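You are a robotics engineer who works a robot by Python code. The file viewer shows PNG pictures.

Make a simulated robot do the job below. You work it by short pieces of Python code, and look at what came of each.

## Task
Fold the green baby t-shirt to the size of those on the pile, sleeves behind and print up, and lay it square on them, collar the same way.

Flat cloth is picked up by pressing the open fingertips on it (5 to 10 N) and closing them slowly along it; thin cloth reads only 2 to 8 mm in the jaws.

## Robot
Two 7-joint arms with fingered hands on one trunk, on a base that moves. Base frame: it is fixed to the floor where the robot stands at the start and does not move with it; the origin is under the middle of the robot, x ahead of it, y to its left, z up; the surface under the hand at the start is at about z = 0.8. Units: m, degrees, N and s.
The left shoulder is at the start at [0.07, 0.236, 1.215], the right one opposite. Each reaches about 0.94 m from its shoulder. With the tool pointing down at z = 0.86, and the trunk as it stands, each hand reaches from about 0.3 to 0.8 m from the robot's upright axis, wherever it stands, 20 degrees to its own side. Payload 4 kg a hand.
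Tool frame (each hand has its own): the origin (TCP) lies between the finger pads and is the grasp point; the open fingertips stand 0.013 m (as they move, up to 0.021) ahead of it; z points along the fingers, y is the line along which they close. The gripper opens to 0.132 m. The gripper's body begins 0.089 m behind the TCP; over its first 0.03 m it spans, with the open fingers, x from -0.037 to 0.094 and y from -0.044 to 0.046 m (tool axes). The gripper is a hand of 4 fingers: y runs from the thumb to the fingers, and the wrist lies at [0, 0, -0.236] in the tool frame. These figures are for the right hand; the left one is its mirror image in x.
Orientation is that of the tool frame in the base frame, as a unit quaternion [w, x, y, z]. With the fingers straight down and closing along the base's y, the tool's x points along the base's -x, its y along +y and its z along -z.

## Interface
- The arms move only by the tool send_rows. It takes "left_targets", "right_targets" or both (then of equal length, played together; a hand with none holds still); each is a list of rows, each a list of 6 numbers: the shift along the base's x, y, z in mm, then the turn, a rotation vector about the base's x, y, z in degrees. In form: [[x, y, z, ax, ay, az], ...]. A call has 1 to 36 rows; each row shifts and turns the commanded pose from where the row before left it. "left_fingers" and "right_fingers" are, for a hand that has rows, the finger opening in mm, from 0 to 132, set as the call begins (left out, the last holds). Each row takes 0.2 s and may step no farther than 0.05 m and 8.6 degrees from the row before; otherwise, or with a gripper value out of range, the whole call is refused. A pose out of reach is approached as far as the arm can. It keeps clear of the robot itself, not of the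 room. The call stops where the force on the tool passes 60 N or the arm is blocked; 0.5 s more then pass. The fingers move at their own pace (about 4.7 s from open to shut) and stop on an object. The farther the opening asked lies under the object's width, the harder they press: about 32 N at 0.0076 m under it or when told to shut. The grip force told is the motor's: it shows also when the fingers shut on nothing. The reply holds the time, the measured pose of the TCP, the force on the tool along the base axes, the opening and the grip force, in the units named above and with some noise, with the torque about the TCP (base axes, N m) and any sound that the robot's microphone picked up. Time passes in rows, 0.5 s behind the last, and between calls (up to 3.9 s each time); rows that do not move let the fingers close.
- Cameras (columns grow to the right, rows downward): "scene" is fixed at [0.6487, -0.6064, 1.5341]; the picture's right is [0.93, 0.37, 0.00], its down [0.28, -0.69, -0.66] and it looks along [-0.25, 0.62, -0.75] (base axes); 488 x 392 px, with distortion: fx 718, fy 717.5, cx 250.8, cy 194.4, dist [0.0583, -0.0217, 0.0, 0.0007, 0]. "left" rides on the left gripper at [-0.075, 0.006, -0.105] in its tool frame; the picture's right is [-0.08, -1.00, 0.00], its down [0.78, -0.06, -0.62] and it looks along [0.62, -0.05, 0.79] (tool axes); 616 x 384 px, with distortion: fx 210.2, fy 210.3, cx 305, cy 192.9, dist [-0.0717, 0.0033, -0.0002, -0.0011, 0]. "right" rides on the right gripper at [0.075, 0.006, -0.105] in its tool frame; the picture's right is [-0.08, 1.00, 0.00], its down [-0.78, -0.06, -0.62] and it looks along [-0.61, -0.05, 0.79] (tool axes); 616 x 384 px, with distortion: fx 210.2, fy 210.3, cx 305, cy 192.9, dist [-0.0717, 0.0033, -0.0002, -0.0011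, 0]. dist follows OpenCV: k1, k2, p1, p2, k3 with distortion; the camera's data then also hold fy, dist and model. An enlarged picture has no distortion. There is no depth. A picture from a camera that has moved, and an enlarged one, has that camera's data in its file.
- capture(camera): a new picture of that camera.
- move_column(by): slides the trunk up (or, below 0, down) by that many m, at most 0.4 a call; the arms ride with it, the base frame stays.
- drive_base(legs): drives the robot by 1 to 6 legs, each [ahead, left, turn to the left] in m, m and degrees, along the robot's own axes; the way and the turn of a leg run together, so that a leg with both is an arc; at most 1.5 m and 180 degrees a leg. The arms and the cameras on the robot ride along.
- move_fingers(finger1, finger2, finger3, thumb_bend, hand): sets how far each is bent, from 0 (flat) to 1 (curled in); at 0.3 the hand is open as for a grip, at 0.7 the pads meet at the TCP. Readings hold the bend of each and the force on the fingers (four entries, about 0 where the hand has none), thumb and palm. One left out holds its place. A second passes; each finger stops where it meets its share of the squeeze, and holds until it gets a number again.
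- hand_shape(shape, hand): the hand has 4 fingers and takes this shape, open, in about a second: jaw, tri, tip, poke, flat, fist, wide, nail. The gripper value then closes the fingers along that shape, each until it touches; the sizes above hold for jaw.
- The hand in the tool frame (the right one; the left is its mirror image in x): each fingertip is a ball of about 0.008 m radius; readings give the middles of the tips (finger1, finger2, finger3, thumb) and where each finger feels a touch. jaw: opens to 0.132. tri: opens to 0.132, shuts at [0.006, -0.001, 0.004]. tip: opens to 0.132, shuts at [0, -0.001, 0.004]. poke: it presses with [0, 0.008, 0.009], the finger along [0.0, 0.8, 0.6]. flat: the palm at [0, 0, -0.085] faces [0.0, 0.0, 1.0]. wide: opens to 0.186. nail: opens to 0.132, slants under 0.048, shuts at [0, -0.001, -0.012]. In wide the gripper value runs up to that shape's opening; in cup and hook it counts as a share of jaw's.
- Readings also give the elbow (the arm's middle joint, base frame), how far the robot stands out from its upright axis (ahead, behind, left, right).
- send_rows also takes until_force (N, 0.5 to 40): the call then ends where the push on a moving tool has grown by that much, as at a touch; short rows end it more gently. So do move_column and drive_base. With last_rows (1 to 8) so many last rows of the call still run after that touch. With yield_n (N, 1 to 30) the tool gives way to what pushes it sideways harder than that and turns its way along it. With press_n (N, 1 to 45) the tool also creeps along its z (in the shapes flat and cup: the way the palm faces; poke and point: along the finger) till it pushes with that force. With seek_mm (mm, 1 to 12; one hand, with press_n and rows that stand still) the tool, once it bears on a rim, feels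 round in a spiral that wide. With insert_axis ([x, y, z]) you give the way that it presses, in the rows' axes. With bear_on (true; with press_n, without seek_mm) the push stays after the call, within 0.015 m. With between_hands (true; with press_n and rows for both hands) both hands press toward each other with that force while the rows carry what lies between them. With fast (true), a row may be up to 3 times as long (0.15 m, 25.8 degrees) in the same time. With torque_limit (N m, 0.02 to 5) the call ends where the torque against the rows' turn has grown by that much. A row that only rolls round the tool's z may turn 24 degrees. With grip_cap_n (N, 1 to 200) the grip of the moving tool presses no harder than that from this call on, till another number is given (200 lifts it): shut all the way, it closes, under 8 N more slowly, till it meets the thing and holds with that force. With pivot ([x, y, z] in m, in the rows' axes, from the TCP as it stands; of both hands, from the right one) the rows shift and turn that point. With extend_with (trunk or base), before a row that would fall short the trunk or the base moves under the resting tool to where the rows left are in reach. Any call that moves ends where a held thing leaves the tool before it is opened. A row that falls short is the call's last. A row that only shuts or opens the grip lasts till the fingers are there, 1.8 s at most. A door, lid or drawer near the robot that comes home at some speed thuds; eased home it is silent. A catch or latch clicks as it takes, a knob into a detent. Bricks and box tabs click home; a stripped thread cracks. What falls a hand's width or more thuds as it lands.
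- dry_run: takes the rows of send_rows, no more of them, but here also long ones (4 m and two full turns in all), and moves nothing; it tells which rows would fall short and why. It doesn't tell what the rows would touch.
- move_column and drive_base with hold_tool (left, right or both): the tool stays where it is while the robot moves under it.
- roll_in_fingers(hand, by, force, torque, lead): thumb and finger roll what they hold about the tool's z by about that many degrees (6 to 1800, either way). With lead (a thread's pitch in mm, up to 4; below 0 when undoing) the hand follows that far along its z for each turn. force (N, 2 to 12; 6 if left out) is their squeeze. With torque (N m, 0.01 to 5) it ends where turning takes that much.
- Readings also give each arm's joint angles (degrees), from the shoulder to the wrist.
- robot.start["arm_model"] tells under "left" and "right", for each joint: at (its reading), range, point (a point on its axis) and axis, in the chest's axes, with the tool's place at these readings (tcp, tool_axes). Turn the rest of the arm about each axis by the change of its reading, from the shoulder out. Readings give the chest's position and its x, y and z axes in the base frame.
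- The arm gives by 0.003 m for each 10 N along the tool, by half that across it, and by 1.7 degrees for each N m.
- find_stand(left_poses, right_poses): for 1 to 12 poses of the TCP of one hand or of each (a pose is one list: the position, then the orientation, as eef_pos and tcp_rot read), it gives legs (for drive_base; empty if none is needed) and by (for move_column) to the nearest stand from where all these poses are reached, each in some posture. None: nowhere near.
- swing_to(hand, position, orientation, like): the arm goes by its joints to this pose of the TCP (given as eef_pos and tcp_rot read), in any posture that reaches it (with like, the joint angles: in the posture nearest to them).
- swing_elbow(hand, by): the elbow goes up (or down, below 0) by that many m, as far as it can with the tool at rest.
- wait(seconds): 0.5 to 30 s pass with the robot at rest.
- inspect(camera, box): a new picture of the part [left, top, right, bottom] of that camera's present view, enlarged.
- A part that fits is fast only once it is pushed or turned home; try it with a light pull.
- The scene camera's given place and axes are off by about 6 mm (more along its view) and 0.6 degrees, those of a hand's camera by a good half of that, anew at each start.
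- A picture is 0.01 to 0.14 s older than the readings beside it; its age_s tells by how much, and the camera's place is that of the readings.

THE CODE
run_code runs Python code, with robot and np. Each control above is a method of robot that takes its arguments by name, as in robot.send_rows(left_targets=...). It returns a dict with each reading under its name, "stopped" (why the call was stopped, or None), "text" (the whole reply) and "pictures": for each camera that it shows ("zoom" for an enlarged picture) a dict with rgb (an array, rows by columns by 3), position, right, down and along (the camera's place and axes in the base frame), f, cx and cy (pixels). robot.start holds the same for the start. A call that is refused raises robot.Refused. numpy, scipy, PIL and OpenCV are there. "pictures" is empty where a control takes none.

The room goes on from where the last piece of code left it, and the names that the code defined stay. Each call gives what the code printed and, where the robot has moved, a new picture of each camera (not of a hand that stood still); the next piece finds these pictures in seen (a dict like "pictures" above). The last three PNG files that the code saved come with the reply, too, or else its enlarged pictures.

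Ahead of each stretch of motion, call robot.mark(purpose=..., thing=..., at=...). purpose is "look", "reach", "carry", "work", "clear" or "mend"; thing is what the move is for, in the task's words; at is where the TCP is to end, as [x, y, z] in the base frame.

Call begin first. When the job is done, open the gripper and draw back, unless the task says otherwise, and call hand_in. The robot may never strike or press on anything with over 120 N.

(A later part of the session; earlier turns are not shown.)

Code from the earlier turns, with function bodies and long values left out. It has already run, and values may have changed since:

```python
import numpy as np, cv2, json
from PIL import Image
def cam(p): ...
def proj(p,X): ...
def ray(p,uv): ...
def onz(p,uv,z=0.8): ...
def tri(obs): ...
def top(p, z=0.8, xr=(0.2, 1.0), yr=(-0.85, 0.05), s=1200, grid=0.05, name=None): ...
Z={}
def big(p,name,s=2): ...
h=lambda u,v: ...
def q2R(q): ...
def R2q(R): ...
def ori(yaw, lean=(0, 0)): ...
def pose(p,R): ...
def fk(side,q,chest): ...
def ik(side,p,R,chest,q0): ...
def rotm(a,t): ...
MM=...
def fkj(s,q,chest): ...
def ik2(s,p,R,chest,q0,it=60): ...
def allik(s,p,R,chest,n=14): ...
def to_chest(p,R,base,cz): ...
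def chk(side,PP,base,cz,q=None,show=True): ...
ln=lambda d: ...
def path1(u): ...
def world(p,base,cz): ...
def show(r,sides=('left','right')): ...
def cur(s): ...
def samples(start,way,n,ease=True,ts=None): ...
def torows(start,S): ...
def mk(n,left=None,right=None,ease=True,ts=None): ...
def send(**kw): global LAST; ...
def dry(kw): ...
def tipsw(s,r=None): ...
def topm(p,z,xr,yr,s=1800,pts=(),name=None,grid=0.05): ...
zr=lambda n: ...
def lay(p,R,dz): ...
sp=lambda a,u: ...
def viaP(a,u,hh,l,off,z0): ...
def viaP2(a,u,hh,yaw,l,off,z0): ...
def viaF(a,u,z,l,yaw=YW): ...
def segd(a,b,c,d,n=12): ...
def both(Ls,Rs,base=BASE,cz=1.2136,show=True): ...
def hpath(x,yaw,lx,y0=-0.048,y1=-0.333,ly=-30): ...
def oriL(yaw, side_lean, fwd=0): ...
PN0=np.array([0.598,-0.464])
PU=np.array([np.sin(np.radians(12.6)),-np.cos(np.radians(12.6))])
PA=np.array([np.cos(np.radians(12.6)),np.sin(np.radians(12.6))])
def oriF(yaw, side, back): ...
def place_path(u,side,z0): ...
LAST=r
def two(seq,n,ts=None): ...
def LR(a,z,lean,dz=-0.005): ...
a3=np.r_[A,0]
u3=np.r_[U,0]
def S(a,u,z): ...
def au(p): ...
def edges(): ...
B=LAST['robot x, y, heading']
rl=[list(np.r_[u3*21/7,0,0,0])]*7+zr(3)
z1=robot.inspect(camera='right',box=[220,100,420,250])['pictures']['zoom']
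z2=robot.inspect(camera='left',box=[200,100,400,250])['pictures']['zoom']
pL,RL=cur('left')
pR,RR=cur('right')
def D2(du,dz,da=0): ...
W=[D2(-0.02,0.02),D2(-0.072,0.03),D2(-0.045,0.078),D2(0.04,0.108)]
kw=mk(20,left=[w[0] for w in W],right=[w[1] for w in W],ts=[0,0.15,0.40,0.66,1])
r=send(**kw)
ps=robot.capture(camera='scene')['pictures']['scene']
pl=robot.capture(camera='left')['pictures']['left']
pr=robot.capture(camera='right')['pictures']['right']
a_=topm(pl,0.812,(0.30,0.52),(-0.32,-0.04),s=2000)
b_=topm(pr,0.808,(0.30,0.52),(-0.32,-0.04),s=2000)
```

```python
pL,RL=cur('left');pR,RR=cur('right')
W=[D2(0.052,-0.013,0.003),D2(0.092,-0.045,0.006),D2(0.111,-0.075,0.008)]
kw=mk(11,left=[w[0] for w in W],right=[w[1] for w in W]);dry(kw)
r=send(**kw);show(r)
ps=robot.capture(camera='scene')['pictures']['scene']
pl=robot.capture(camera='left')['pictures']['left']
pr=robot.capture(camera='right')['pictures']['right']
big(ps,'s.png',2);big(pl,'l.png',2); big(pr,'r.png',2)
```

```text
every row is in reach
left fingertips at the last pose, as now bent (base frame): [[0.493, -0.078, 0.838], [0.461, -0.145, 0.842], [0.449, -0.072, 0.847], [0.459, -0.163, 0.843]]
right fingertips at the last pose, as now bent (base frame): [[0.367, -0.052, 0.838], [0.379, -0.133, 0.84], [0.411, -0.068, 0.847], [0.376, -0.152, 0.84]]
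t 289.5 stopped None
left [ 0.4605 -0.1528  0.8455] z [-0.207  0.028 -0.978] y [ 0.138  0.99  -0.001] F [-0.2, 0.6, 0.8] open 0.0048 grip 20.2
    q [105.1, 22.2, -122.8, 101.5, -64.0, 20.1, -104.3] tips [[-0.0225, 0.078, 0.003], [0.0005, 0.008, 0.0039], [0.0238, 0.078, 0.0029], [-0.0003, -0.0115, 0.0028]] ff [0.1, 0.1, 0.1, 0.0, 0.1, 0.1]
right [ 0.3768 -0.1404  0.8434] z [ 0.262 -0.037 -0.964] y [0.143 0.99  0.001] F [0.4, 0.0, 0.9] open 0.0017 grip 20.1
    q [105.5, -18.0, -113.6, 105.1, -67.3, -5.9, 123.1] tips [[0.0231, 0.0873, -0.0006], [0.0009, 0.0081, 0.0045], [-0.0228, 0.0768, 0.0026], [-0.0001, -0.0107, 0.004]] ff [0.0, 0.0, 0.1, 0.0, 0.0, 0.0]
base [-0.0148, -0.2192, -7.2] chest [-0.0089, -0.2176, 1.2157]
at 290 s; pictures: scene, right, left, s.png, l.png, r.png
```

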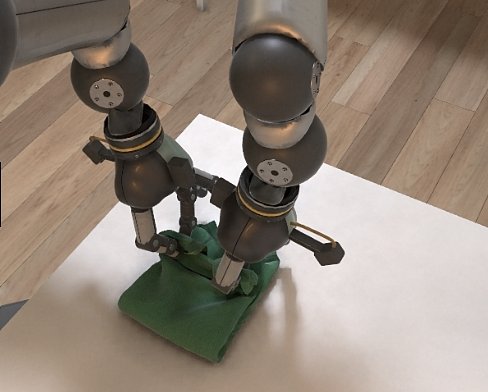

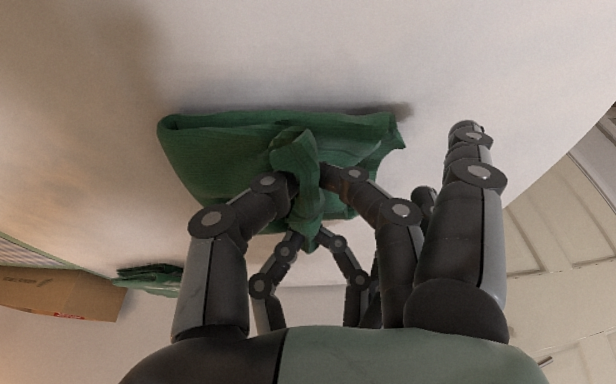

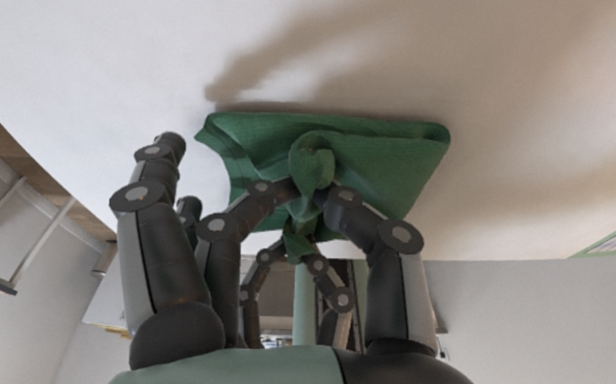

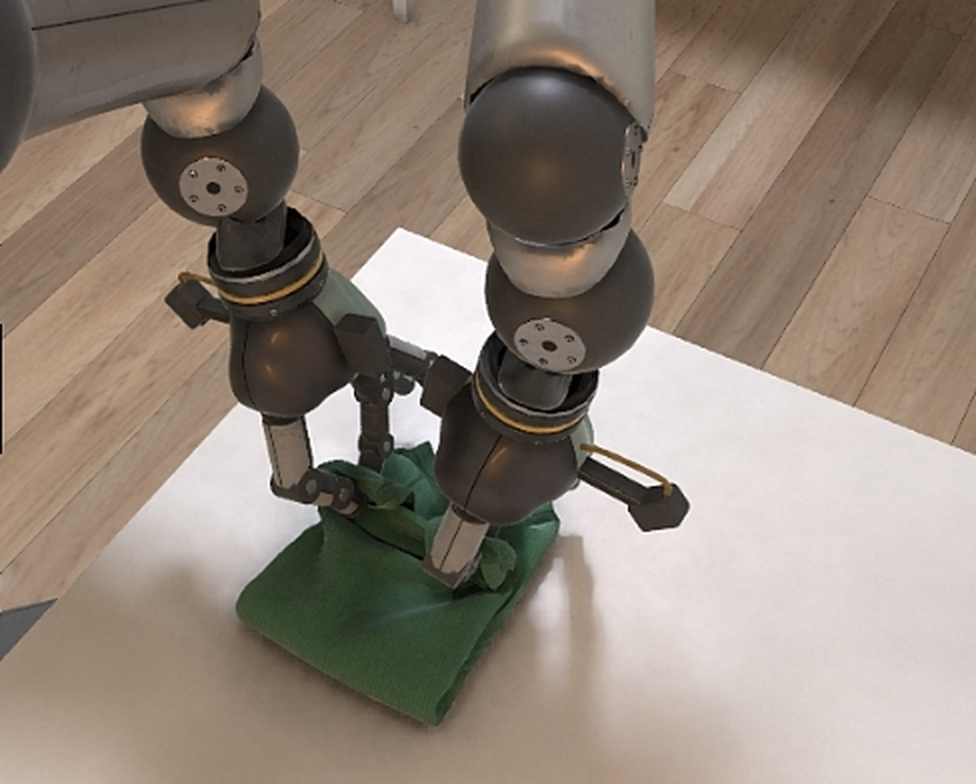

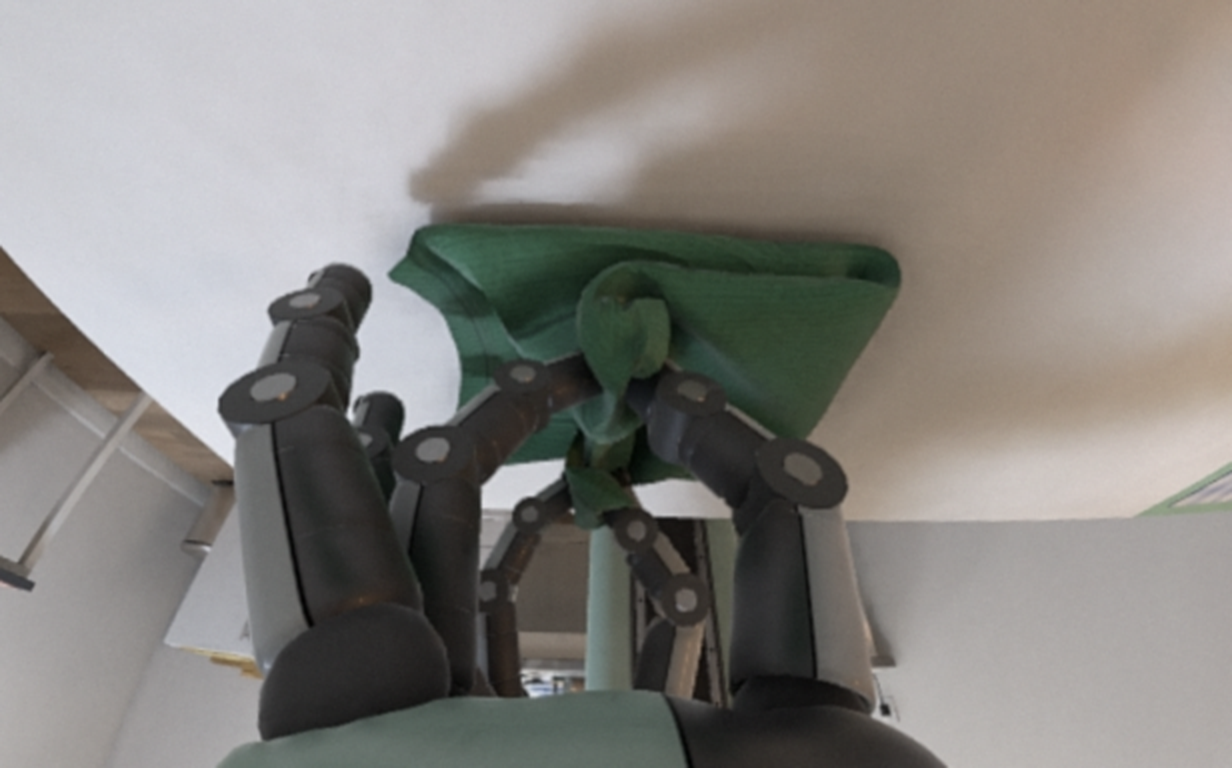

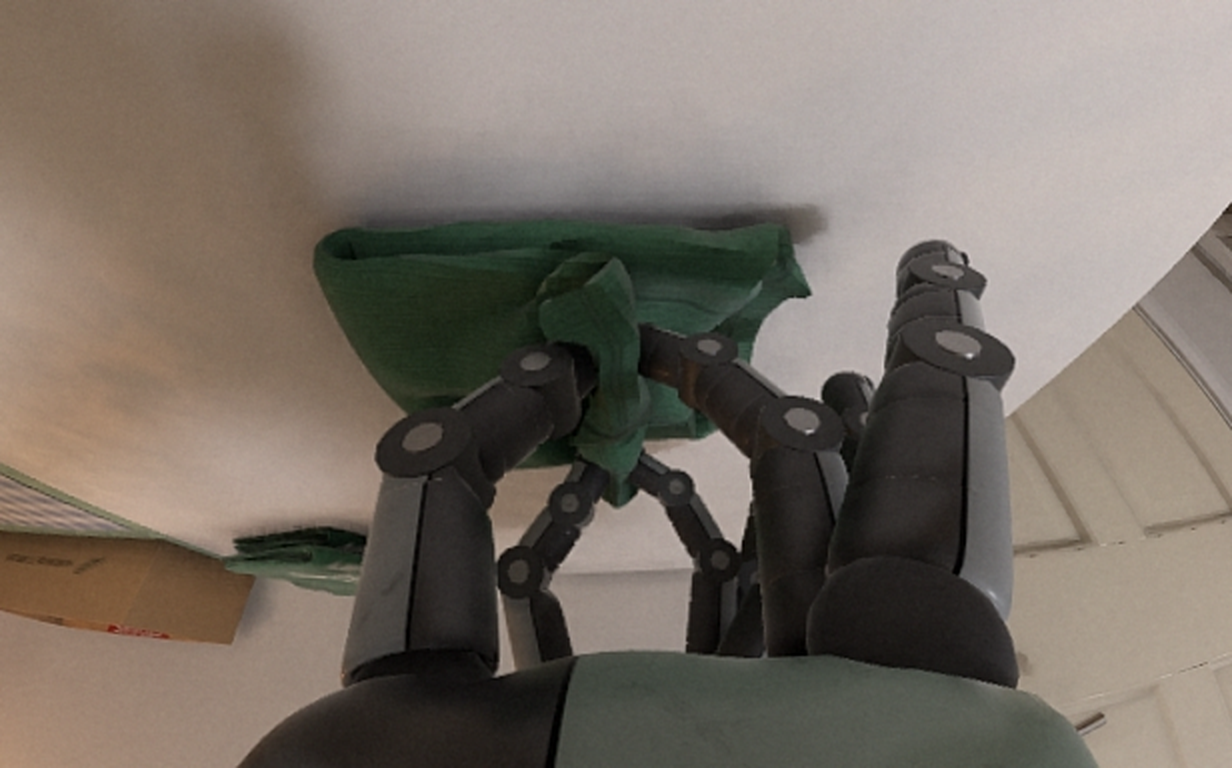

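```python
print('L far tip',au(onz(pl,[h(388,274)],0.818)),'far shoulder',au(onz(pl,[h(415,230)],0.812)),'fold',au(onz(pl,[h(901,275),h(850,365),h(812,430)],0.814)))
print('R near tip',au(onz(pr,[h(810,294)],0.812)),'shoulder',au(onz(pr,[h(788,226)],0.808)),'fold',au(onz(pr,[h(313,258),h(350,345),h(400,410)],0.81)))
print('S corner',au(onz(ps,[h(438,722),h(236,606)],0.812)))
print(au(cur('left')[0]),au(cur('right')[0]))
```

```text
L far tip [[ 0.058 -0.07 ]] far shoulder [[ 0.071 -0.081]] fold [[ 0.068 -0.241]
 [ 0.023 -0.245]
 [-0.024 -0.249]]
R near tip [[-0.034 -0.071]] shoulder [[-0.06  -0.084]] fold [[-0.067 -0.237]
 [-0.026 -0.249]
 [ 0.021 -0.252]]
S corner [[ 0.068 -0.245]
 [-0.076 -0.237]]
[ 0.046 -0.144] [-0.039 -0.142]
at 290 s; pictures: none, as the robot has not moved
```

```python
pL,RL=cur('left');pR,RR=cur('right')
kw=mk(7,left=[(pL+u3*0.021+[0,0,-0.002],RL)],right=[(pR+u3*0.021+[0,0,-0.002],RR)],ease=False);dry(kw)
robot.mark(purpose='clear',thing='green baby t-shirt (let go of the hem)',at=list(pL+u3*0.021))
r=send(**kw,left_fingers=42,right_fingers=42);show(r)
ps=robot.capture(camera='scene')['pictures']['scene']
pl=robot.capture(camera='left')['pictures']['left']
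pr=robot.capture(camera='right')['pictures']['right']
z2=robot.inspect(camera='scene',box=[110,200,310,370])['pictures']['zoom']
big(z2,'s.png',2);big(pl,'l.png',2); big(pr,'r.png',2)
```

```text
every row is in reach
left fingertips at the last pose, as now bent (base frame): [[0.496, -0.057, 0.836], [0.464, -0.124, 0.84], [0.452, -0.051, 0.845], [0.462, -0.142, 0.841]]
right fingertips at the last pose, as now bent (base frame): [[0.37, -0.031, 0.836], [0.382, -0.112, 0.837], [0.413, -0.047, 0.845], [0.379, -0.131, 0.838]]
t 291.5 stopped None
left [ 0.4633 -0.1319  0.843 ] z [-0.209  0.029 -0.977] y [ 0.138  0.99  -0.001] F [0.2, 0.3, 0.9] open 0.043 grip 0.1
    q [105.5, 24.9, -123.9, 102.4, -63.9, 19.6, -106.4] tips [[-0.0229, 0.1022, -0.0119], [0.0005, 0.0298, 0.0049], [0.0231, 0.1008, -0.0104], [0.0, -0.0304, 0.0034]] ff [0.1, 0.0, 0.0, 0.0, 0.0, 0.0]
right [ 0.3795 -0.1195  0.8414] z [ 0.26  -0.037 -0.965] y [0.143 0.99  0.001] F [-0.1, -0.1, 0.6] open 0.0427 grip 0.0
    q [104.8, -20.9, -113.2, 100.8, -67.6, -4.7, 122.0] tips [[0.023, 0.099, -0.0093], [0.0003, 0.029, 0.0054], [-0.0228, 0.0983, -0.0081], [0.0, -0.0316, 0.0041]] ff [0.0, 0.1, 0.1, 0.0, 0.1, 0.0]
base [-0.0148, -0.2192, -7.2] chest [-0.0089, -0.2173, 1.2157]
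at 291 s; pictures: scene, right, left, s.png, l.png, r.png
```

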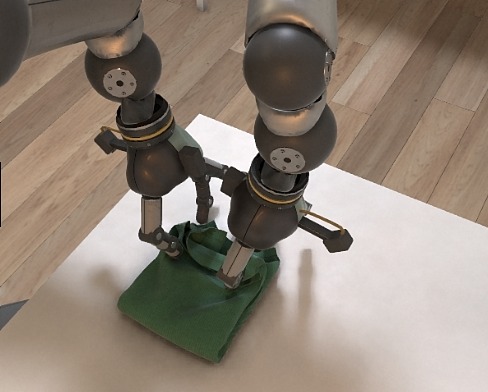

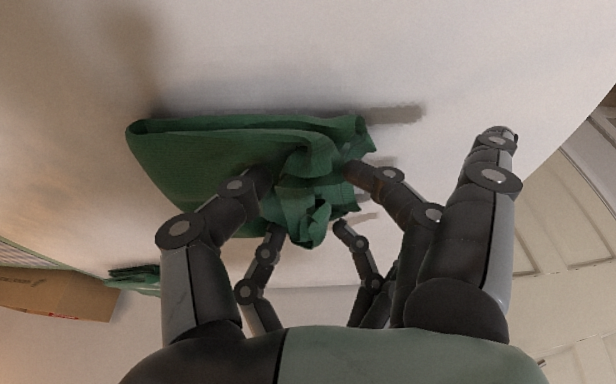

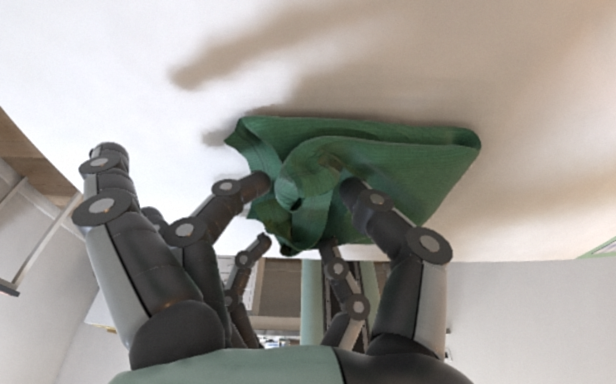

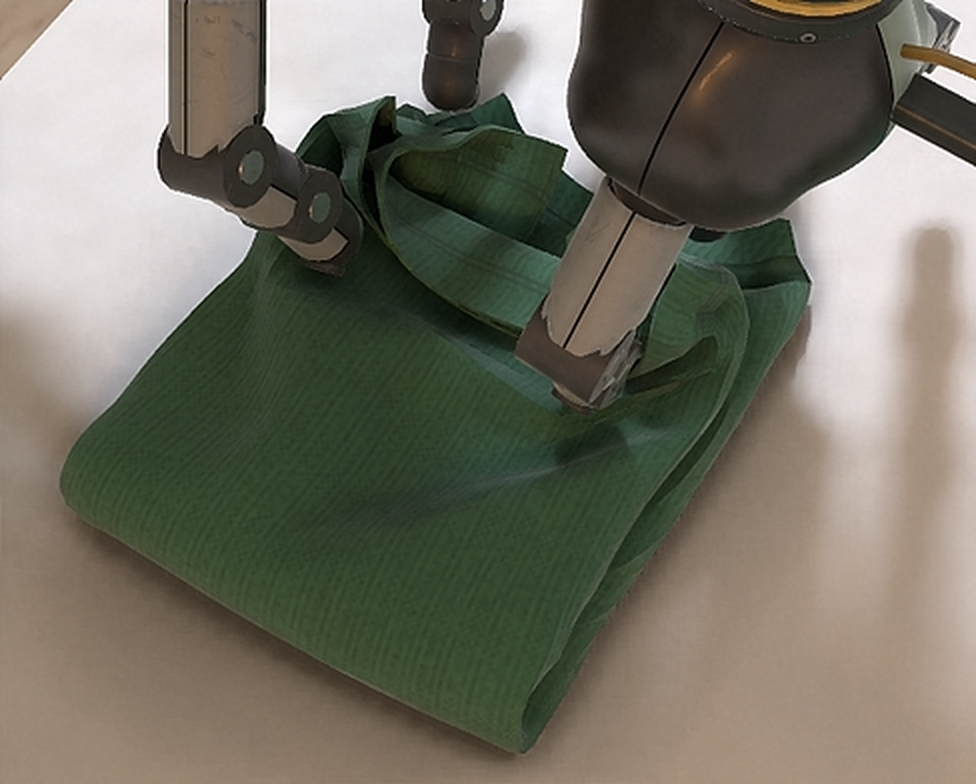

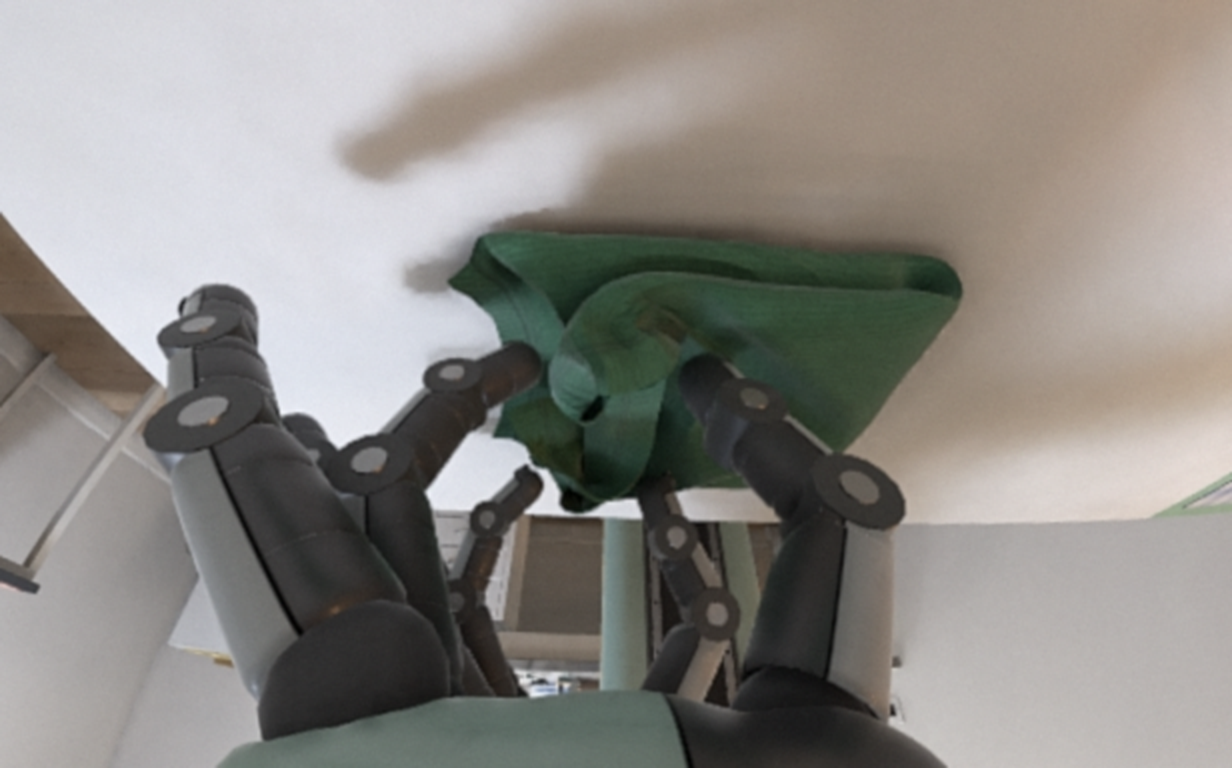

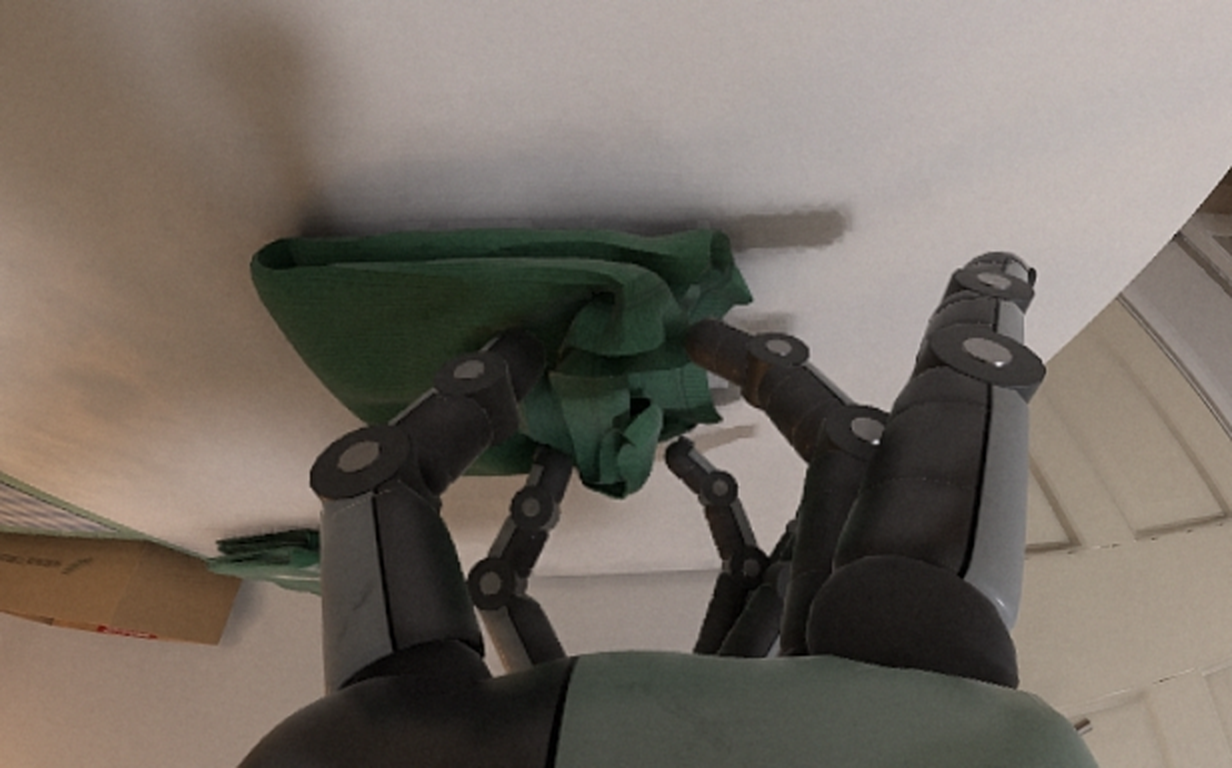

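```python
def tcp_for(side,tip_i,pos,R): return np.array(pos)-R.apply(np.array(LAST[side+'_fingertips'][tip_i]))
tL=tipsw('left')[3];tR=tipsw('right')[3];print(tL,tR,au(tL),au(tR))
Lw=[];Rw=[]
for du,dz,f in [(0.008,-0.005,3),(0.03,-0.005,8),(0.052,-0.004,13)]:
    R1=oriL(-8,-12,f*0.6);R2=oriL(-8,14,f)
    Lw.append((tcp_for('left',3,tL+u3*du+[0,0,dz],R1),R1));Rw.append((tcp_for('right',3,tR+u3*du+[0,0,dz-0.003],R2),R2))
both(Lw,Rw,base=B)
kw=mk(10,left=Lw,right=Rw,ease=False,ts=[0,0.2,0.6,1]);dry(kw)
robot.mark(purpose='work',thing='green baby t-shirt (smooth the hem flat)',at=list(Lw[-1][0]))
r=send(**kw);show(r)
pl=robot.capture(camera='left')['pictures']['left']
pr=robot.capture(camera='right')['pictures']['right']
z2=robot.inspect(camera='scene',box=[110,200,310,370])['pictures']['zoom']
big(z2,'s.png',2);big(pl,'l.png',2); big(pr,'r.png',2)
```

```text
[ 0.4584 -0.1619  0.8397] [ 0.3761 -0.1509  0.8374] [ 0.045 -0.153] [-0.038 -0.153]
  L [ 106.   24. -126.  102.  -64.   20. -107.] 0.0 20  R [ 100.  -18. -111.   99.  -69.   -8.  118.] 0.0 5 dist [0.173 0.181 0.133]
  L [ 107.   24. -128.  102.  -65.   20. -107.] 0.0 19  R [  96.  -16. -108.   99.  -68.  -13.  116.] 0.0 7 dist [0.17  0.178 0.133]
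  L [ 108.   24. -130.  102.  -67.   19. -108.] 0.0 17  R [  93.  -14. -106.   99.  -67.  -18.  113.] 0.0 9 dist [0.168 0.175 0.134]
every row is in reach
left fingertips at the last pose, as now bent (base frame): [[0.511, 0.015, 0.864], [0.474, -0.05, 0.843], [0.466, 0.02, 0.872], [0.465, -0.11, 0.837]]
right fingertips at the last pose, as now bent (base frame): [[0.371, 0.028, 0.867], [0.39, -0.041, 0.843], [0.415, 0.02, 0.877], [0.383, -0.099, 0.831]]
t 293.9 stopped None
left [ 0.4707 -0.0804  0.8437] z [-0.189  0.163 -0.968] y [0.154 0.979 0.134] F [0.1, 0.3, 0.9] open 0.043 grip 0.1
    q [108.3, 24.2, -128.8, 102.7, -67.7, 19.0, -108.2] tips [[-0.0229, 0.1022, -0.0119], [0.0005, 0.0298, 0.0049], [0.0231, 0.1008, -0.0104], [0.0, -0.0304, 0.0034]] ff [0.1, 0.0, 0.0, 0.0, 0.1, 0.0]
right [ 0.3851 -0.0692  0.8414] z [ 0.27   0.187 -0.945] y [0.107 0.969 0.222] F [-0.3, 0.3, 0.4] open 0.0427 grip 0.1
    q [99.9, -16.3, -110.8, 101.6, -60.3, -14.1, 117.6] tips [[0.023, 0.1018, -0.0122], [0.0003, 0.029, 0.0054], [-0.0228, 0.0983, -0.0081], [0.0, -0.0316, 0.0041]] ff [0.1, 0.1, 0.1, 0.1, 0.0, 0.0]
base [-0.0148, -0.2192, -7.2] chest [-0.0086, -0.2171, 1.2143]
at 294 s; pictures: scene, right, left, s.png, l.png, r.png
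```

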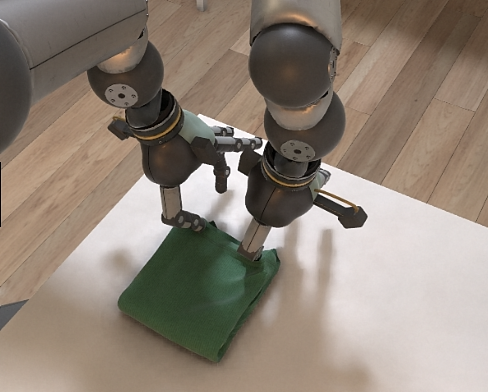

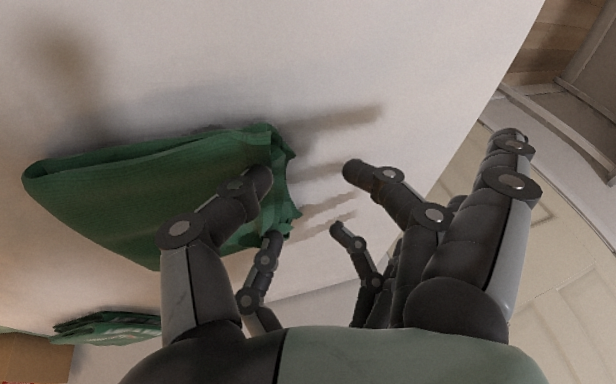

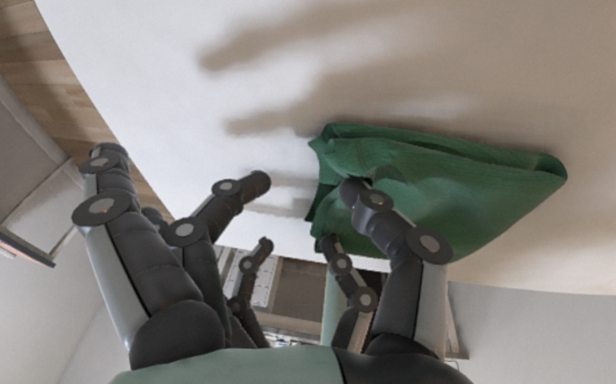

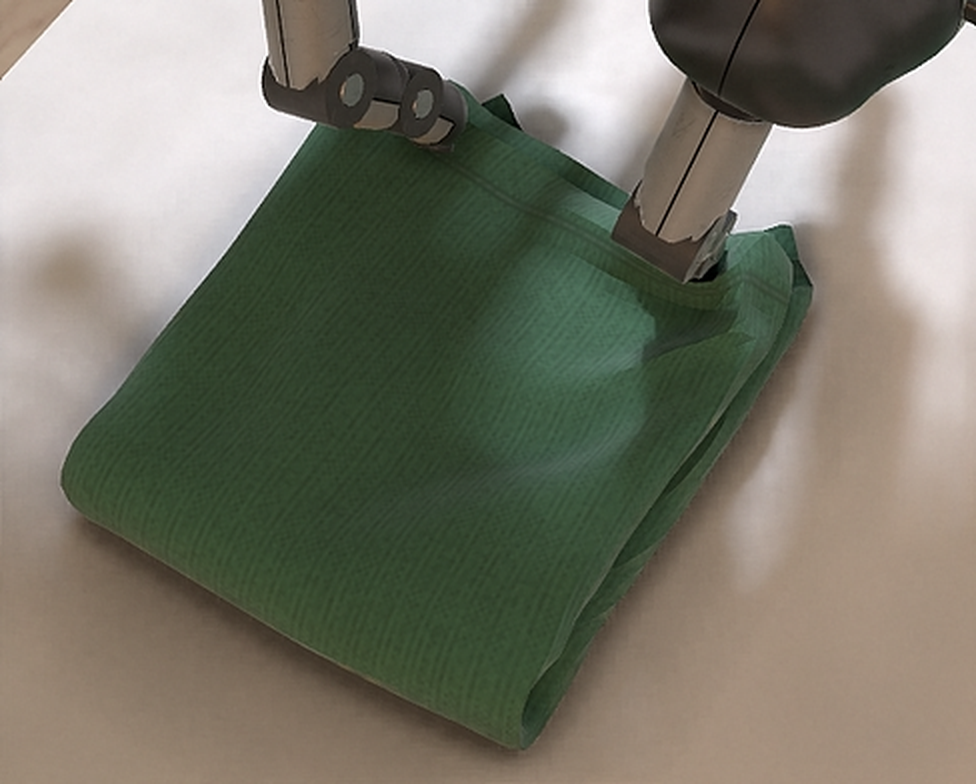

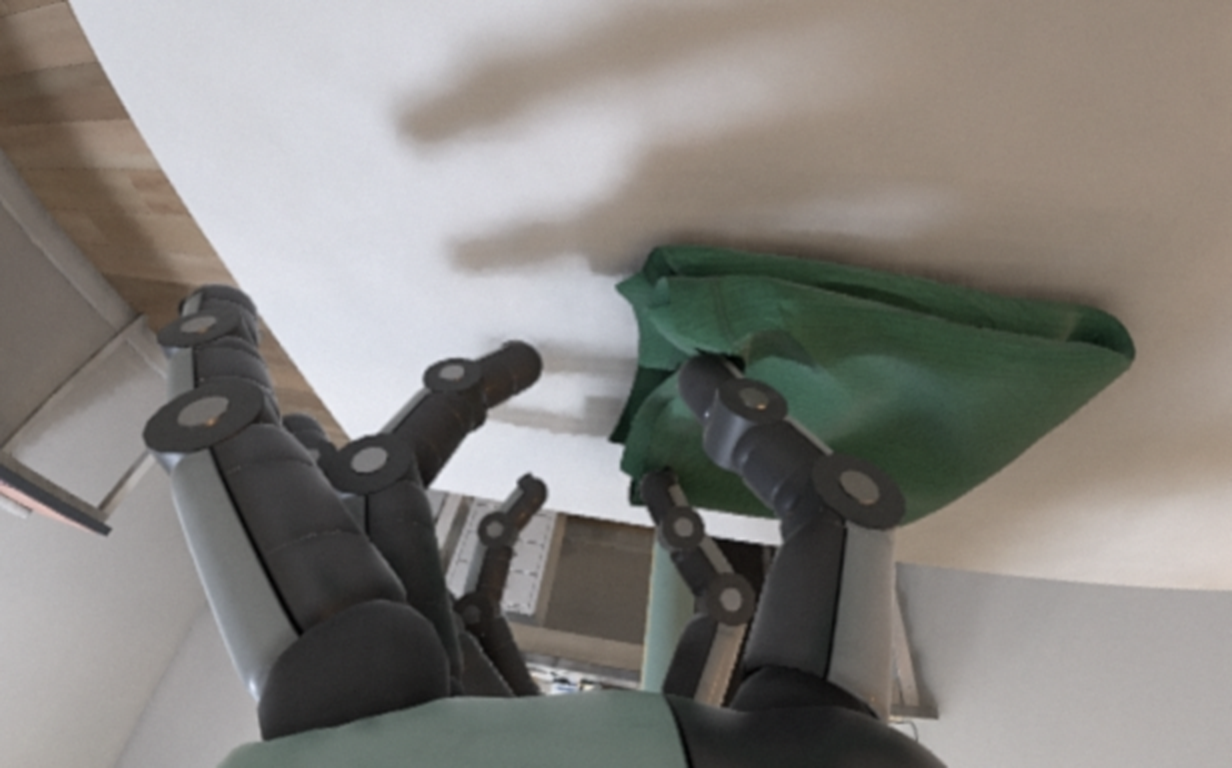

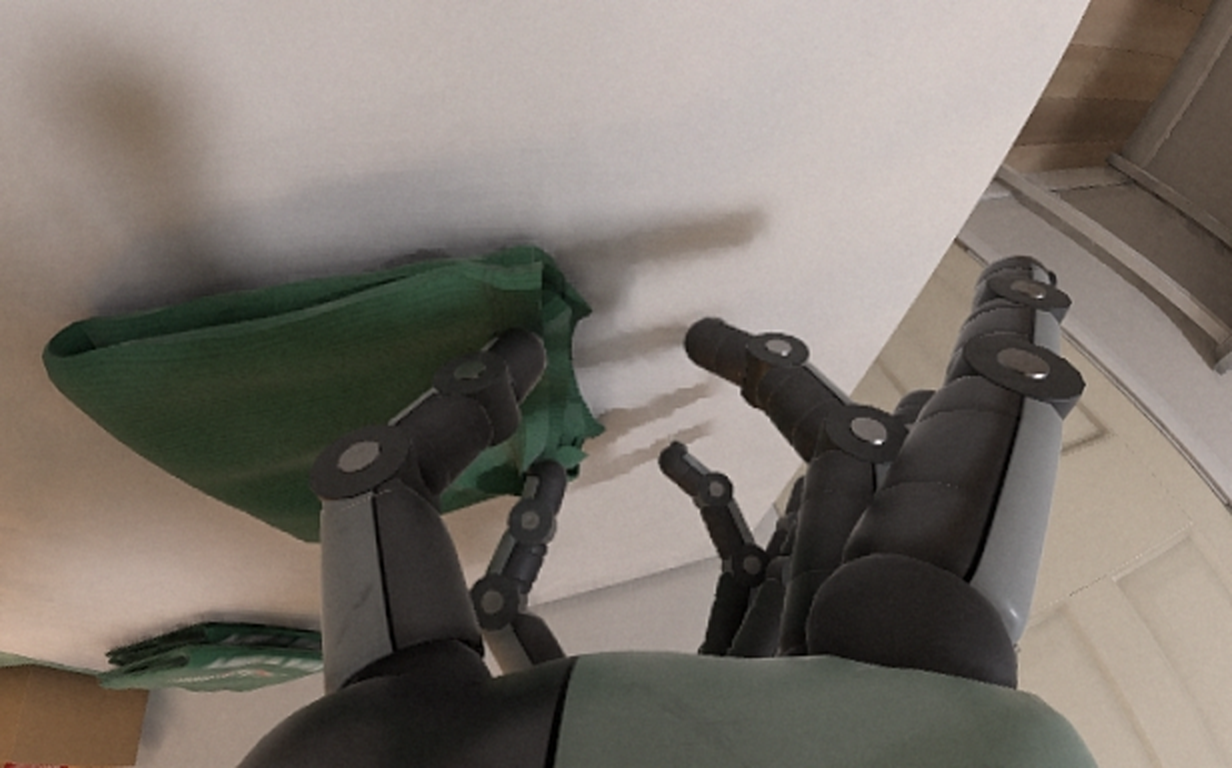

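```python
for k,v in LAST.items():
    if k not in('text','pictures'): print(k,v)
print(PN0,PU,PA)
for s in MM: print(s,MM[s]['rg'].tolist(),MM[s]['pt'].round(3).tolist())
```

```text
stopped None
time 293.9
left_eef_pos [0.4707, -0.0804, 0.8437]
left_tcp_rot [-0.101, 0.07, 0.99, 0.075]
left_force [0.1, 0.3, 0.9]
left_torque [-0.08, -0.01, 0.02]
left_opening 0.043
left_finger_force 0.1
left_shape tip
left_bend [0.02, 0.57, 0.02, 0.57]
left_finger forces [0.1, 0.0, 0.0, 0.0, 0.1, 0.0]
left_fingertips [[-0.0229, 0.1022, -0.0119], [0.0005, 0.0298, 0.0049], [0.0231, 0.1008, -0.0104], [0.0, -0.0304, 0.0034]]
left_joint angles [108.3, 24.2, -128.8, 102.7, -67.7, 19.0, -108.2]
left_elbow [0.4138, 0.0881, 1.298]
right_eef_pos [0.3851, -0.0692, 0.8414]
right_tcp_rot [0.13, 0.068, 0.984, 0.104]
right_force [-0.3, 0.3, 0.4]
right_torque [-0.09, -0.04, -0.04]
right_opening 0.0427
right_finger_force 0.1
right_shape tip
right_bend [0.01, 0.57, 0.04, 0.57]
right_finger forces [0.1, 0.1, 0.1, 0.1, 0.0, 0.0]
right_fingertips [[0.023, 0.1018, -0.0122], [0.0003, 0.029, 0.0054], [-0.0228, 0.0983, -0.0081], [0.0, -0.0316, 0.0041]]
right_joint angles [99.9, -16.3, -110.8, 101.6, -60.3, -14.1, 117.6]
right_elbow [0.3629, -0.3749, 1.2589]
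left joints allow a turn about the tool's z of [70.0, -280.0]
right joints allow a turn about the tool's z of [60.0, -70.0]
trunk travel left (down, up) [-0.694, 0.246]
robot x, y, heading [-0.0148, -0.2192, -7.2]
stands out [0.59, 0.29, 0.44, 0.3]
chest position [-0.0086, -0.2171, 1.2143]
chest axes [[0.9925, -0.122, -0.0037], [0.122, 0.9925, -0.0013], [0.0038, 0.0009, 1.0]]
[ 0.598 -0.464] [ 0.2181 -0.9759] [0.9759 0.2181]
left [[-66.0, 170.0], [-23.0, 147.0], [-147.0, 147.0], [2.0, 144.0], [-84.0, 84.0], [-115.0, 115.0], [-172.0, 172.0]] [[0.066, 0.164, 0.0], [0.066, 0.237, 0.0], [0.147, 0.254, 0.063], [0.348, 0.265, 0.204], [0.433, 0.003, 0.146], [0.478, 0.004, 0.082], [0.478, 0.005, 0.027]]
right [[-66.0, 170.0], [-23.0, 147.0], [-147.0, 147.0], [2.0, 144.0], [-84.0, 84.0], [-115.0, 115.0], [-172.0, 172.0]] [[0.066, -0.161, 0.001], [0.066, -0.234, 0.001], [0.104, -0.301, 0.071], [0.221, -0.447, 0.228], [0.489, -0.364, 0.201], [0.516, -0.408, 0.142], [0.516, -0.409, 0.087]]
at 294 s; pictures: none, as the robot has not moved
```

```python
PF=np.array([0.666,-0.449])
def PP(a,s,z): return np.r_[PF+PA*a+PU*s,z]   # s: toward the collar
def evalstand(base,lL,lR,cz=1.214,poses=((0.16,0.995),(0.08,0.95),(0.01,0.86))):
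    ql=np.array([105,10,-120,70,-62,20,-90.]);qr=np.array([105,5,-120,80,-62,0,110.]);out=[]
    for s,z in poses:
        ql,el,ml=ik2('left',*to_chest(PP(0.042,s,z),oriL(12.6,lL,0),base,cz),np.zeros(3),ql,it=30)
        qr,er,mr=ik2('right',*to_chest(PP(-0.042,s,z),oriL(12.6,lR,0),base,cz),np.zeros(3),qr,it=30)
        out.append((el,ml,er,mr,ql[3],qr[3]))
    o=np.array(out);return o[:,0].max(),o[:,1].min(),o[:,2].max(),o[:,3].min(),o[:,4].min(),o[:,5].min()
def edge_x(y): return 0.265+0.125*y
for d in (0.25,0.19):
  for lL,lR in ((-8,17),(0,25),(8,33)):
    best=[]
    for y in (-0.5,-0.58,-0.66,-0.74):
        for hd in (-17,-7,3,13):
            b=[edge_x(y)-d/0.992,y,hd];e=evalstand(b,lL,lR)
            best.append((max(e[0],e[2])-min(e[1],e[3]),np.round(b,3),np.round(e,0)))
    best.sort(key=lambda t:t[0]);print(d,lL,lR)
    for b in best[:3]: print('   ',b[1],b[2])
```

```text
0.25 -8 17
    [ -0.06  -0.58 -17.  ] [80.  0. 65.  0. 20. 39.]
    [ -0.05  -0.5  -17.  ] [98.  0. 21.  0. 20. 32.]
    [-0.06 -0.58 -7.  ] [115.   0.  14.   0.  33.  32.]
0.25 0 25
    [ -0.06  -0.58 -17.  ] [47.  0. 39.  0. 27. 37.]
    [ -0.05  -0.5  -17.  ] [64.  0.  0.  0. 24. 43.]
    [-0.07 -0.66 -7.  ] [73.  0. 42.  0. 14. 28.]
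0.25 8 33
    [ -0.06  -0.58 -17.  ] [10.  0. 15.  0. 25. 46.]
    [ -0.05  -0.5  -17.  ] [35.  0.  0.  6. 35. 59.]
    [-0.07 -0.66 -7.  ] [38.  0. 16.  0. 23. 42.]
0.19 -8 17
    [  0.001  -0.58  -17.   ] [27.  0. 37.  0. 42. 45.]
    [  0.011  -0.5   -17.   ] [46.  0.  0.  2. 37. 56.]
    [-0.009 -0.66  -7.   ] [57.  0. 41.  0. 24. 40.]
0.19 0 25
    [  0.011  -0.5   -17.   ] [ 9.  0.  0.  7. 31. 68.]
    [  0.001  -0.58  -17.   ] [ 0.  4. 14.  0. 37. 49.]
    [-0.009 -0.66  -7.   ] [14.  0. 19.  0. 32. 44.]
0.19 8 33
    [  0.011  -0.5   -17.   ] [ 0. 12.  0. 10. 40. 77.]
    [ 0.001 -0.58  -7.   ] [ 0.  1.  0.  9. 30. 72.]
    [  0.001  -0.58  -17.   ] [ 0. 15.  0.  1. 55. 57.]
at 294 s; pictures: none, as the robot has not moved
```

```python
pL,RL=cur('left');pR,RR=cur('right')
RLf=oriL(-6,0,5);RRf=oriL(-6,26,6)
Lw=[(pL+u3*0.014+[0,0,0.006],RL),(pL+u3*0.012+[0,0,0.035],RL),(S(0.045,-0.15,0.895),oriL(-7,-6,6)),(S(0.044,-0.228,0.862),RLf)]
Rw=[(pR+u3*0.006+[0,0,0.006],RR),(pR+u3*0.004+[0,0,0.035],RR),(S(-0.04,-0.147,0.89),oriL(-7,20,9)),(S(-0.042,-0.225,0.858),RRf)]
both(Lw,Rw,base=B)
both([(S(0.044,-0.228,0.818),RLf),(S(0.05,-0.2,0.9),RLf),(S(0.06,-0.14,0.97),RLf),(S(0.10,-0.15,1.02),RLf)],[(S(-0.042,-0.228,0.815),RRf),(S(-0.036,-0.2,0.9),RRf),(S(-0.026,-0.14,0.97),RRf),(S(0.014,-0.15,1.02),RRf)],base=B)
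kw=mk(15,left=Lw,right=Rw,ts=[0,0.17,0.36,0.7,1]);dry(kw)
Z['colL1']=pl
```

```text
L [ 109.   26. -130.  103.  -68.   20. -110.] 0.0 16  R [  94.  -15. -105.   98.  -67.  -17.  113.] 0.0 8 dist [0.172 0.18  0.136]
  L [ 114.   26. -131.  105.  -68.   23. -110.] 0.0 16  R [  99.  -15. -104.  101.  -67.  -13.  116.] 0.0 8 dist [0.172 0.181 0.136]
  L [ 115.   18. -125.  108.  -64.   21.  -95.] 0.0 20  R [ 109.  -11. -109.  117.  -66.  -14.  126.] 0.0 12 dist [0.166 0.166 0.133]
  L [ 110.    8. -122.  105.  -62.   13.  -85.] 0.0 22  R [ 109.  -10. -118.  128.  -67.  -26.  134.] 0.0 13 dist [0.146 0.146 0.133]
  L [ 102.    8. -121.  102.  -64.    7.  -87.] 0.0 20  R [ 101.  -10. -122.  124.  -68.  -33.  131.] 0.0 13 dist [0.143 0.143 0.133]
  L [ 114.   13. -121.  108.  -64.   15.  -87.] 0.0 20  R [ 116.  -10. -113.  126.  -67.  -18.  133.] 0.0 13 dist [0.16  0.16  0.133]
  L [ 126.   21. -125.  113.  -64.   24.  -93.] 0.0 20  R [ 125.  -13. -105.  117.  -66.   -4.  130.] 0.0 10 dist [0.176 0.177 0.133]
  L [ 131.   16. -127.  103.  -64.   33.  -99.] 0.0 20  R [ 129.   -7. -104.  114.  -65.    3.  121.] 0.0 16 dist [0.164 0.172 0.133]
every row is in reach
left fingertips at the last pose, as now bent (base frame): [[0.481, -0.138, 0.883], [0.451, -0.206, 0.86], [0.435, -0.134, 0.881], [0.445, -0.266, 0.856]]
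right fingertips at the last pose, as now bent (base frame): [[0.346, -0.119, 0.869], [0.368, -0.193, 0.857], [0.388, -0.128, 0.885], [0.363, -0.253, 0.852]]
at 294 s; pictures: scene
```

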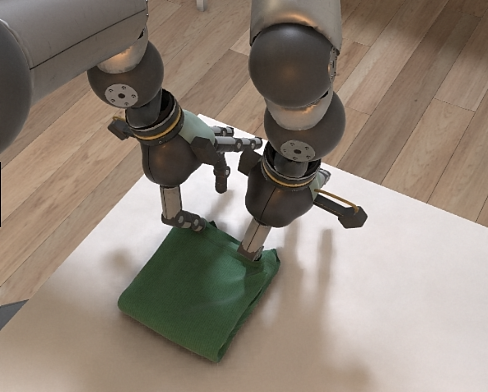

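```python
robot.mark(purpose='reach',thing='green baby t-shirt (fold end of the packet)',at=list(S(0.044,-0.228,0.82)))
r=send(**kw,left_fingers=30,right_fingers=30);show(r)
ps=robot.capture(camera='scene')['pictures']['scene']
pl=robot.capture(camera='left')['pictures']['left']
pr=robot.capture(camera='right')['pictures']['right']
big(ps,'s.png',2);big(pl,'l.png',2); big(pr,'r.png',2)
```

```text
t 298.2 stopped None
left [ 0.4483 -0.236   0.8607] z [ 0.009  0.088 -0.996] y [0.106 0.991 0.088] F [0.0, 0.1, 0.6] open 0.03 grip 0.0
    q [107.2, 8.6, -118.5, 104.7, -66.2, 10.4, -85.7] tips [[-0.0236, 0.1031, -0.0133], [0.0, 0.0231, 0.0049], [0.0223, 0.1025, -0.0119], [0.0006, -0.025, 0.0043]] ff [0.1, 0.0, 0.0, 0.0, 0.1, 0.0]
right [ 0.363  -0.2222  0.8574] z [ 0.445  0.052 -0.894] y [0.085 0.991 0.1  ] F [0.0, 0.2, 0.7] open 0.031 grip 0.0
    q [105.9, -7.9, -115.8, 128.2, -72.0, -27.2, 134.4] tips [[0.0232, 0.1019, -0.0106], [-0.0004, 0.0233, 0.0047], [-0.0228, 0.0983, -0.0081], [0.0001, -0.0247, 0.0027]] ff [0.0, 0.1, 0.1, 0.0, 0.0, 0.1]
base [-0.0148, -0.2192, -7.2] chest [-0.0089, -0.2185, 1.2143]
at 298 s; pictures: scene, right, left, s.png, l.png, r.png
```

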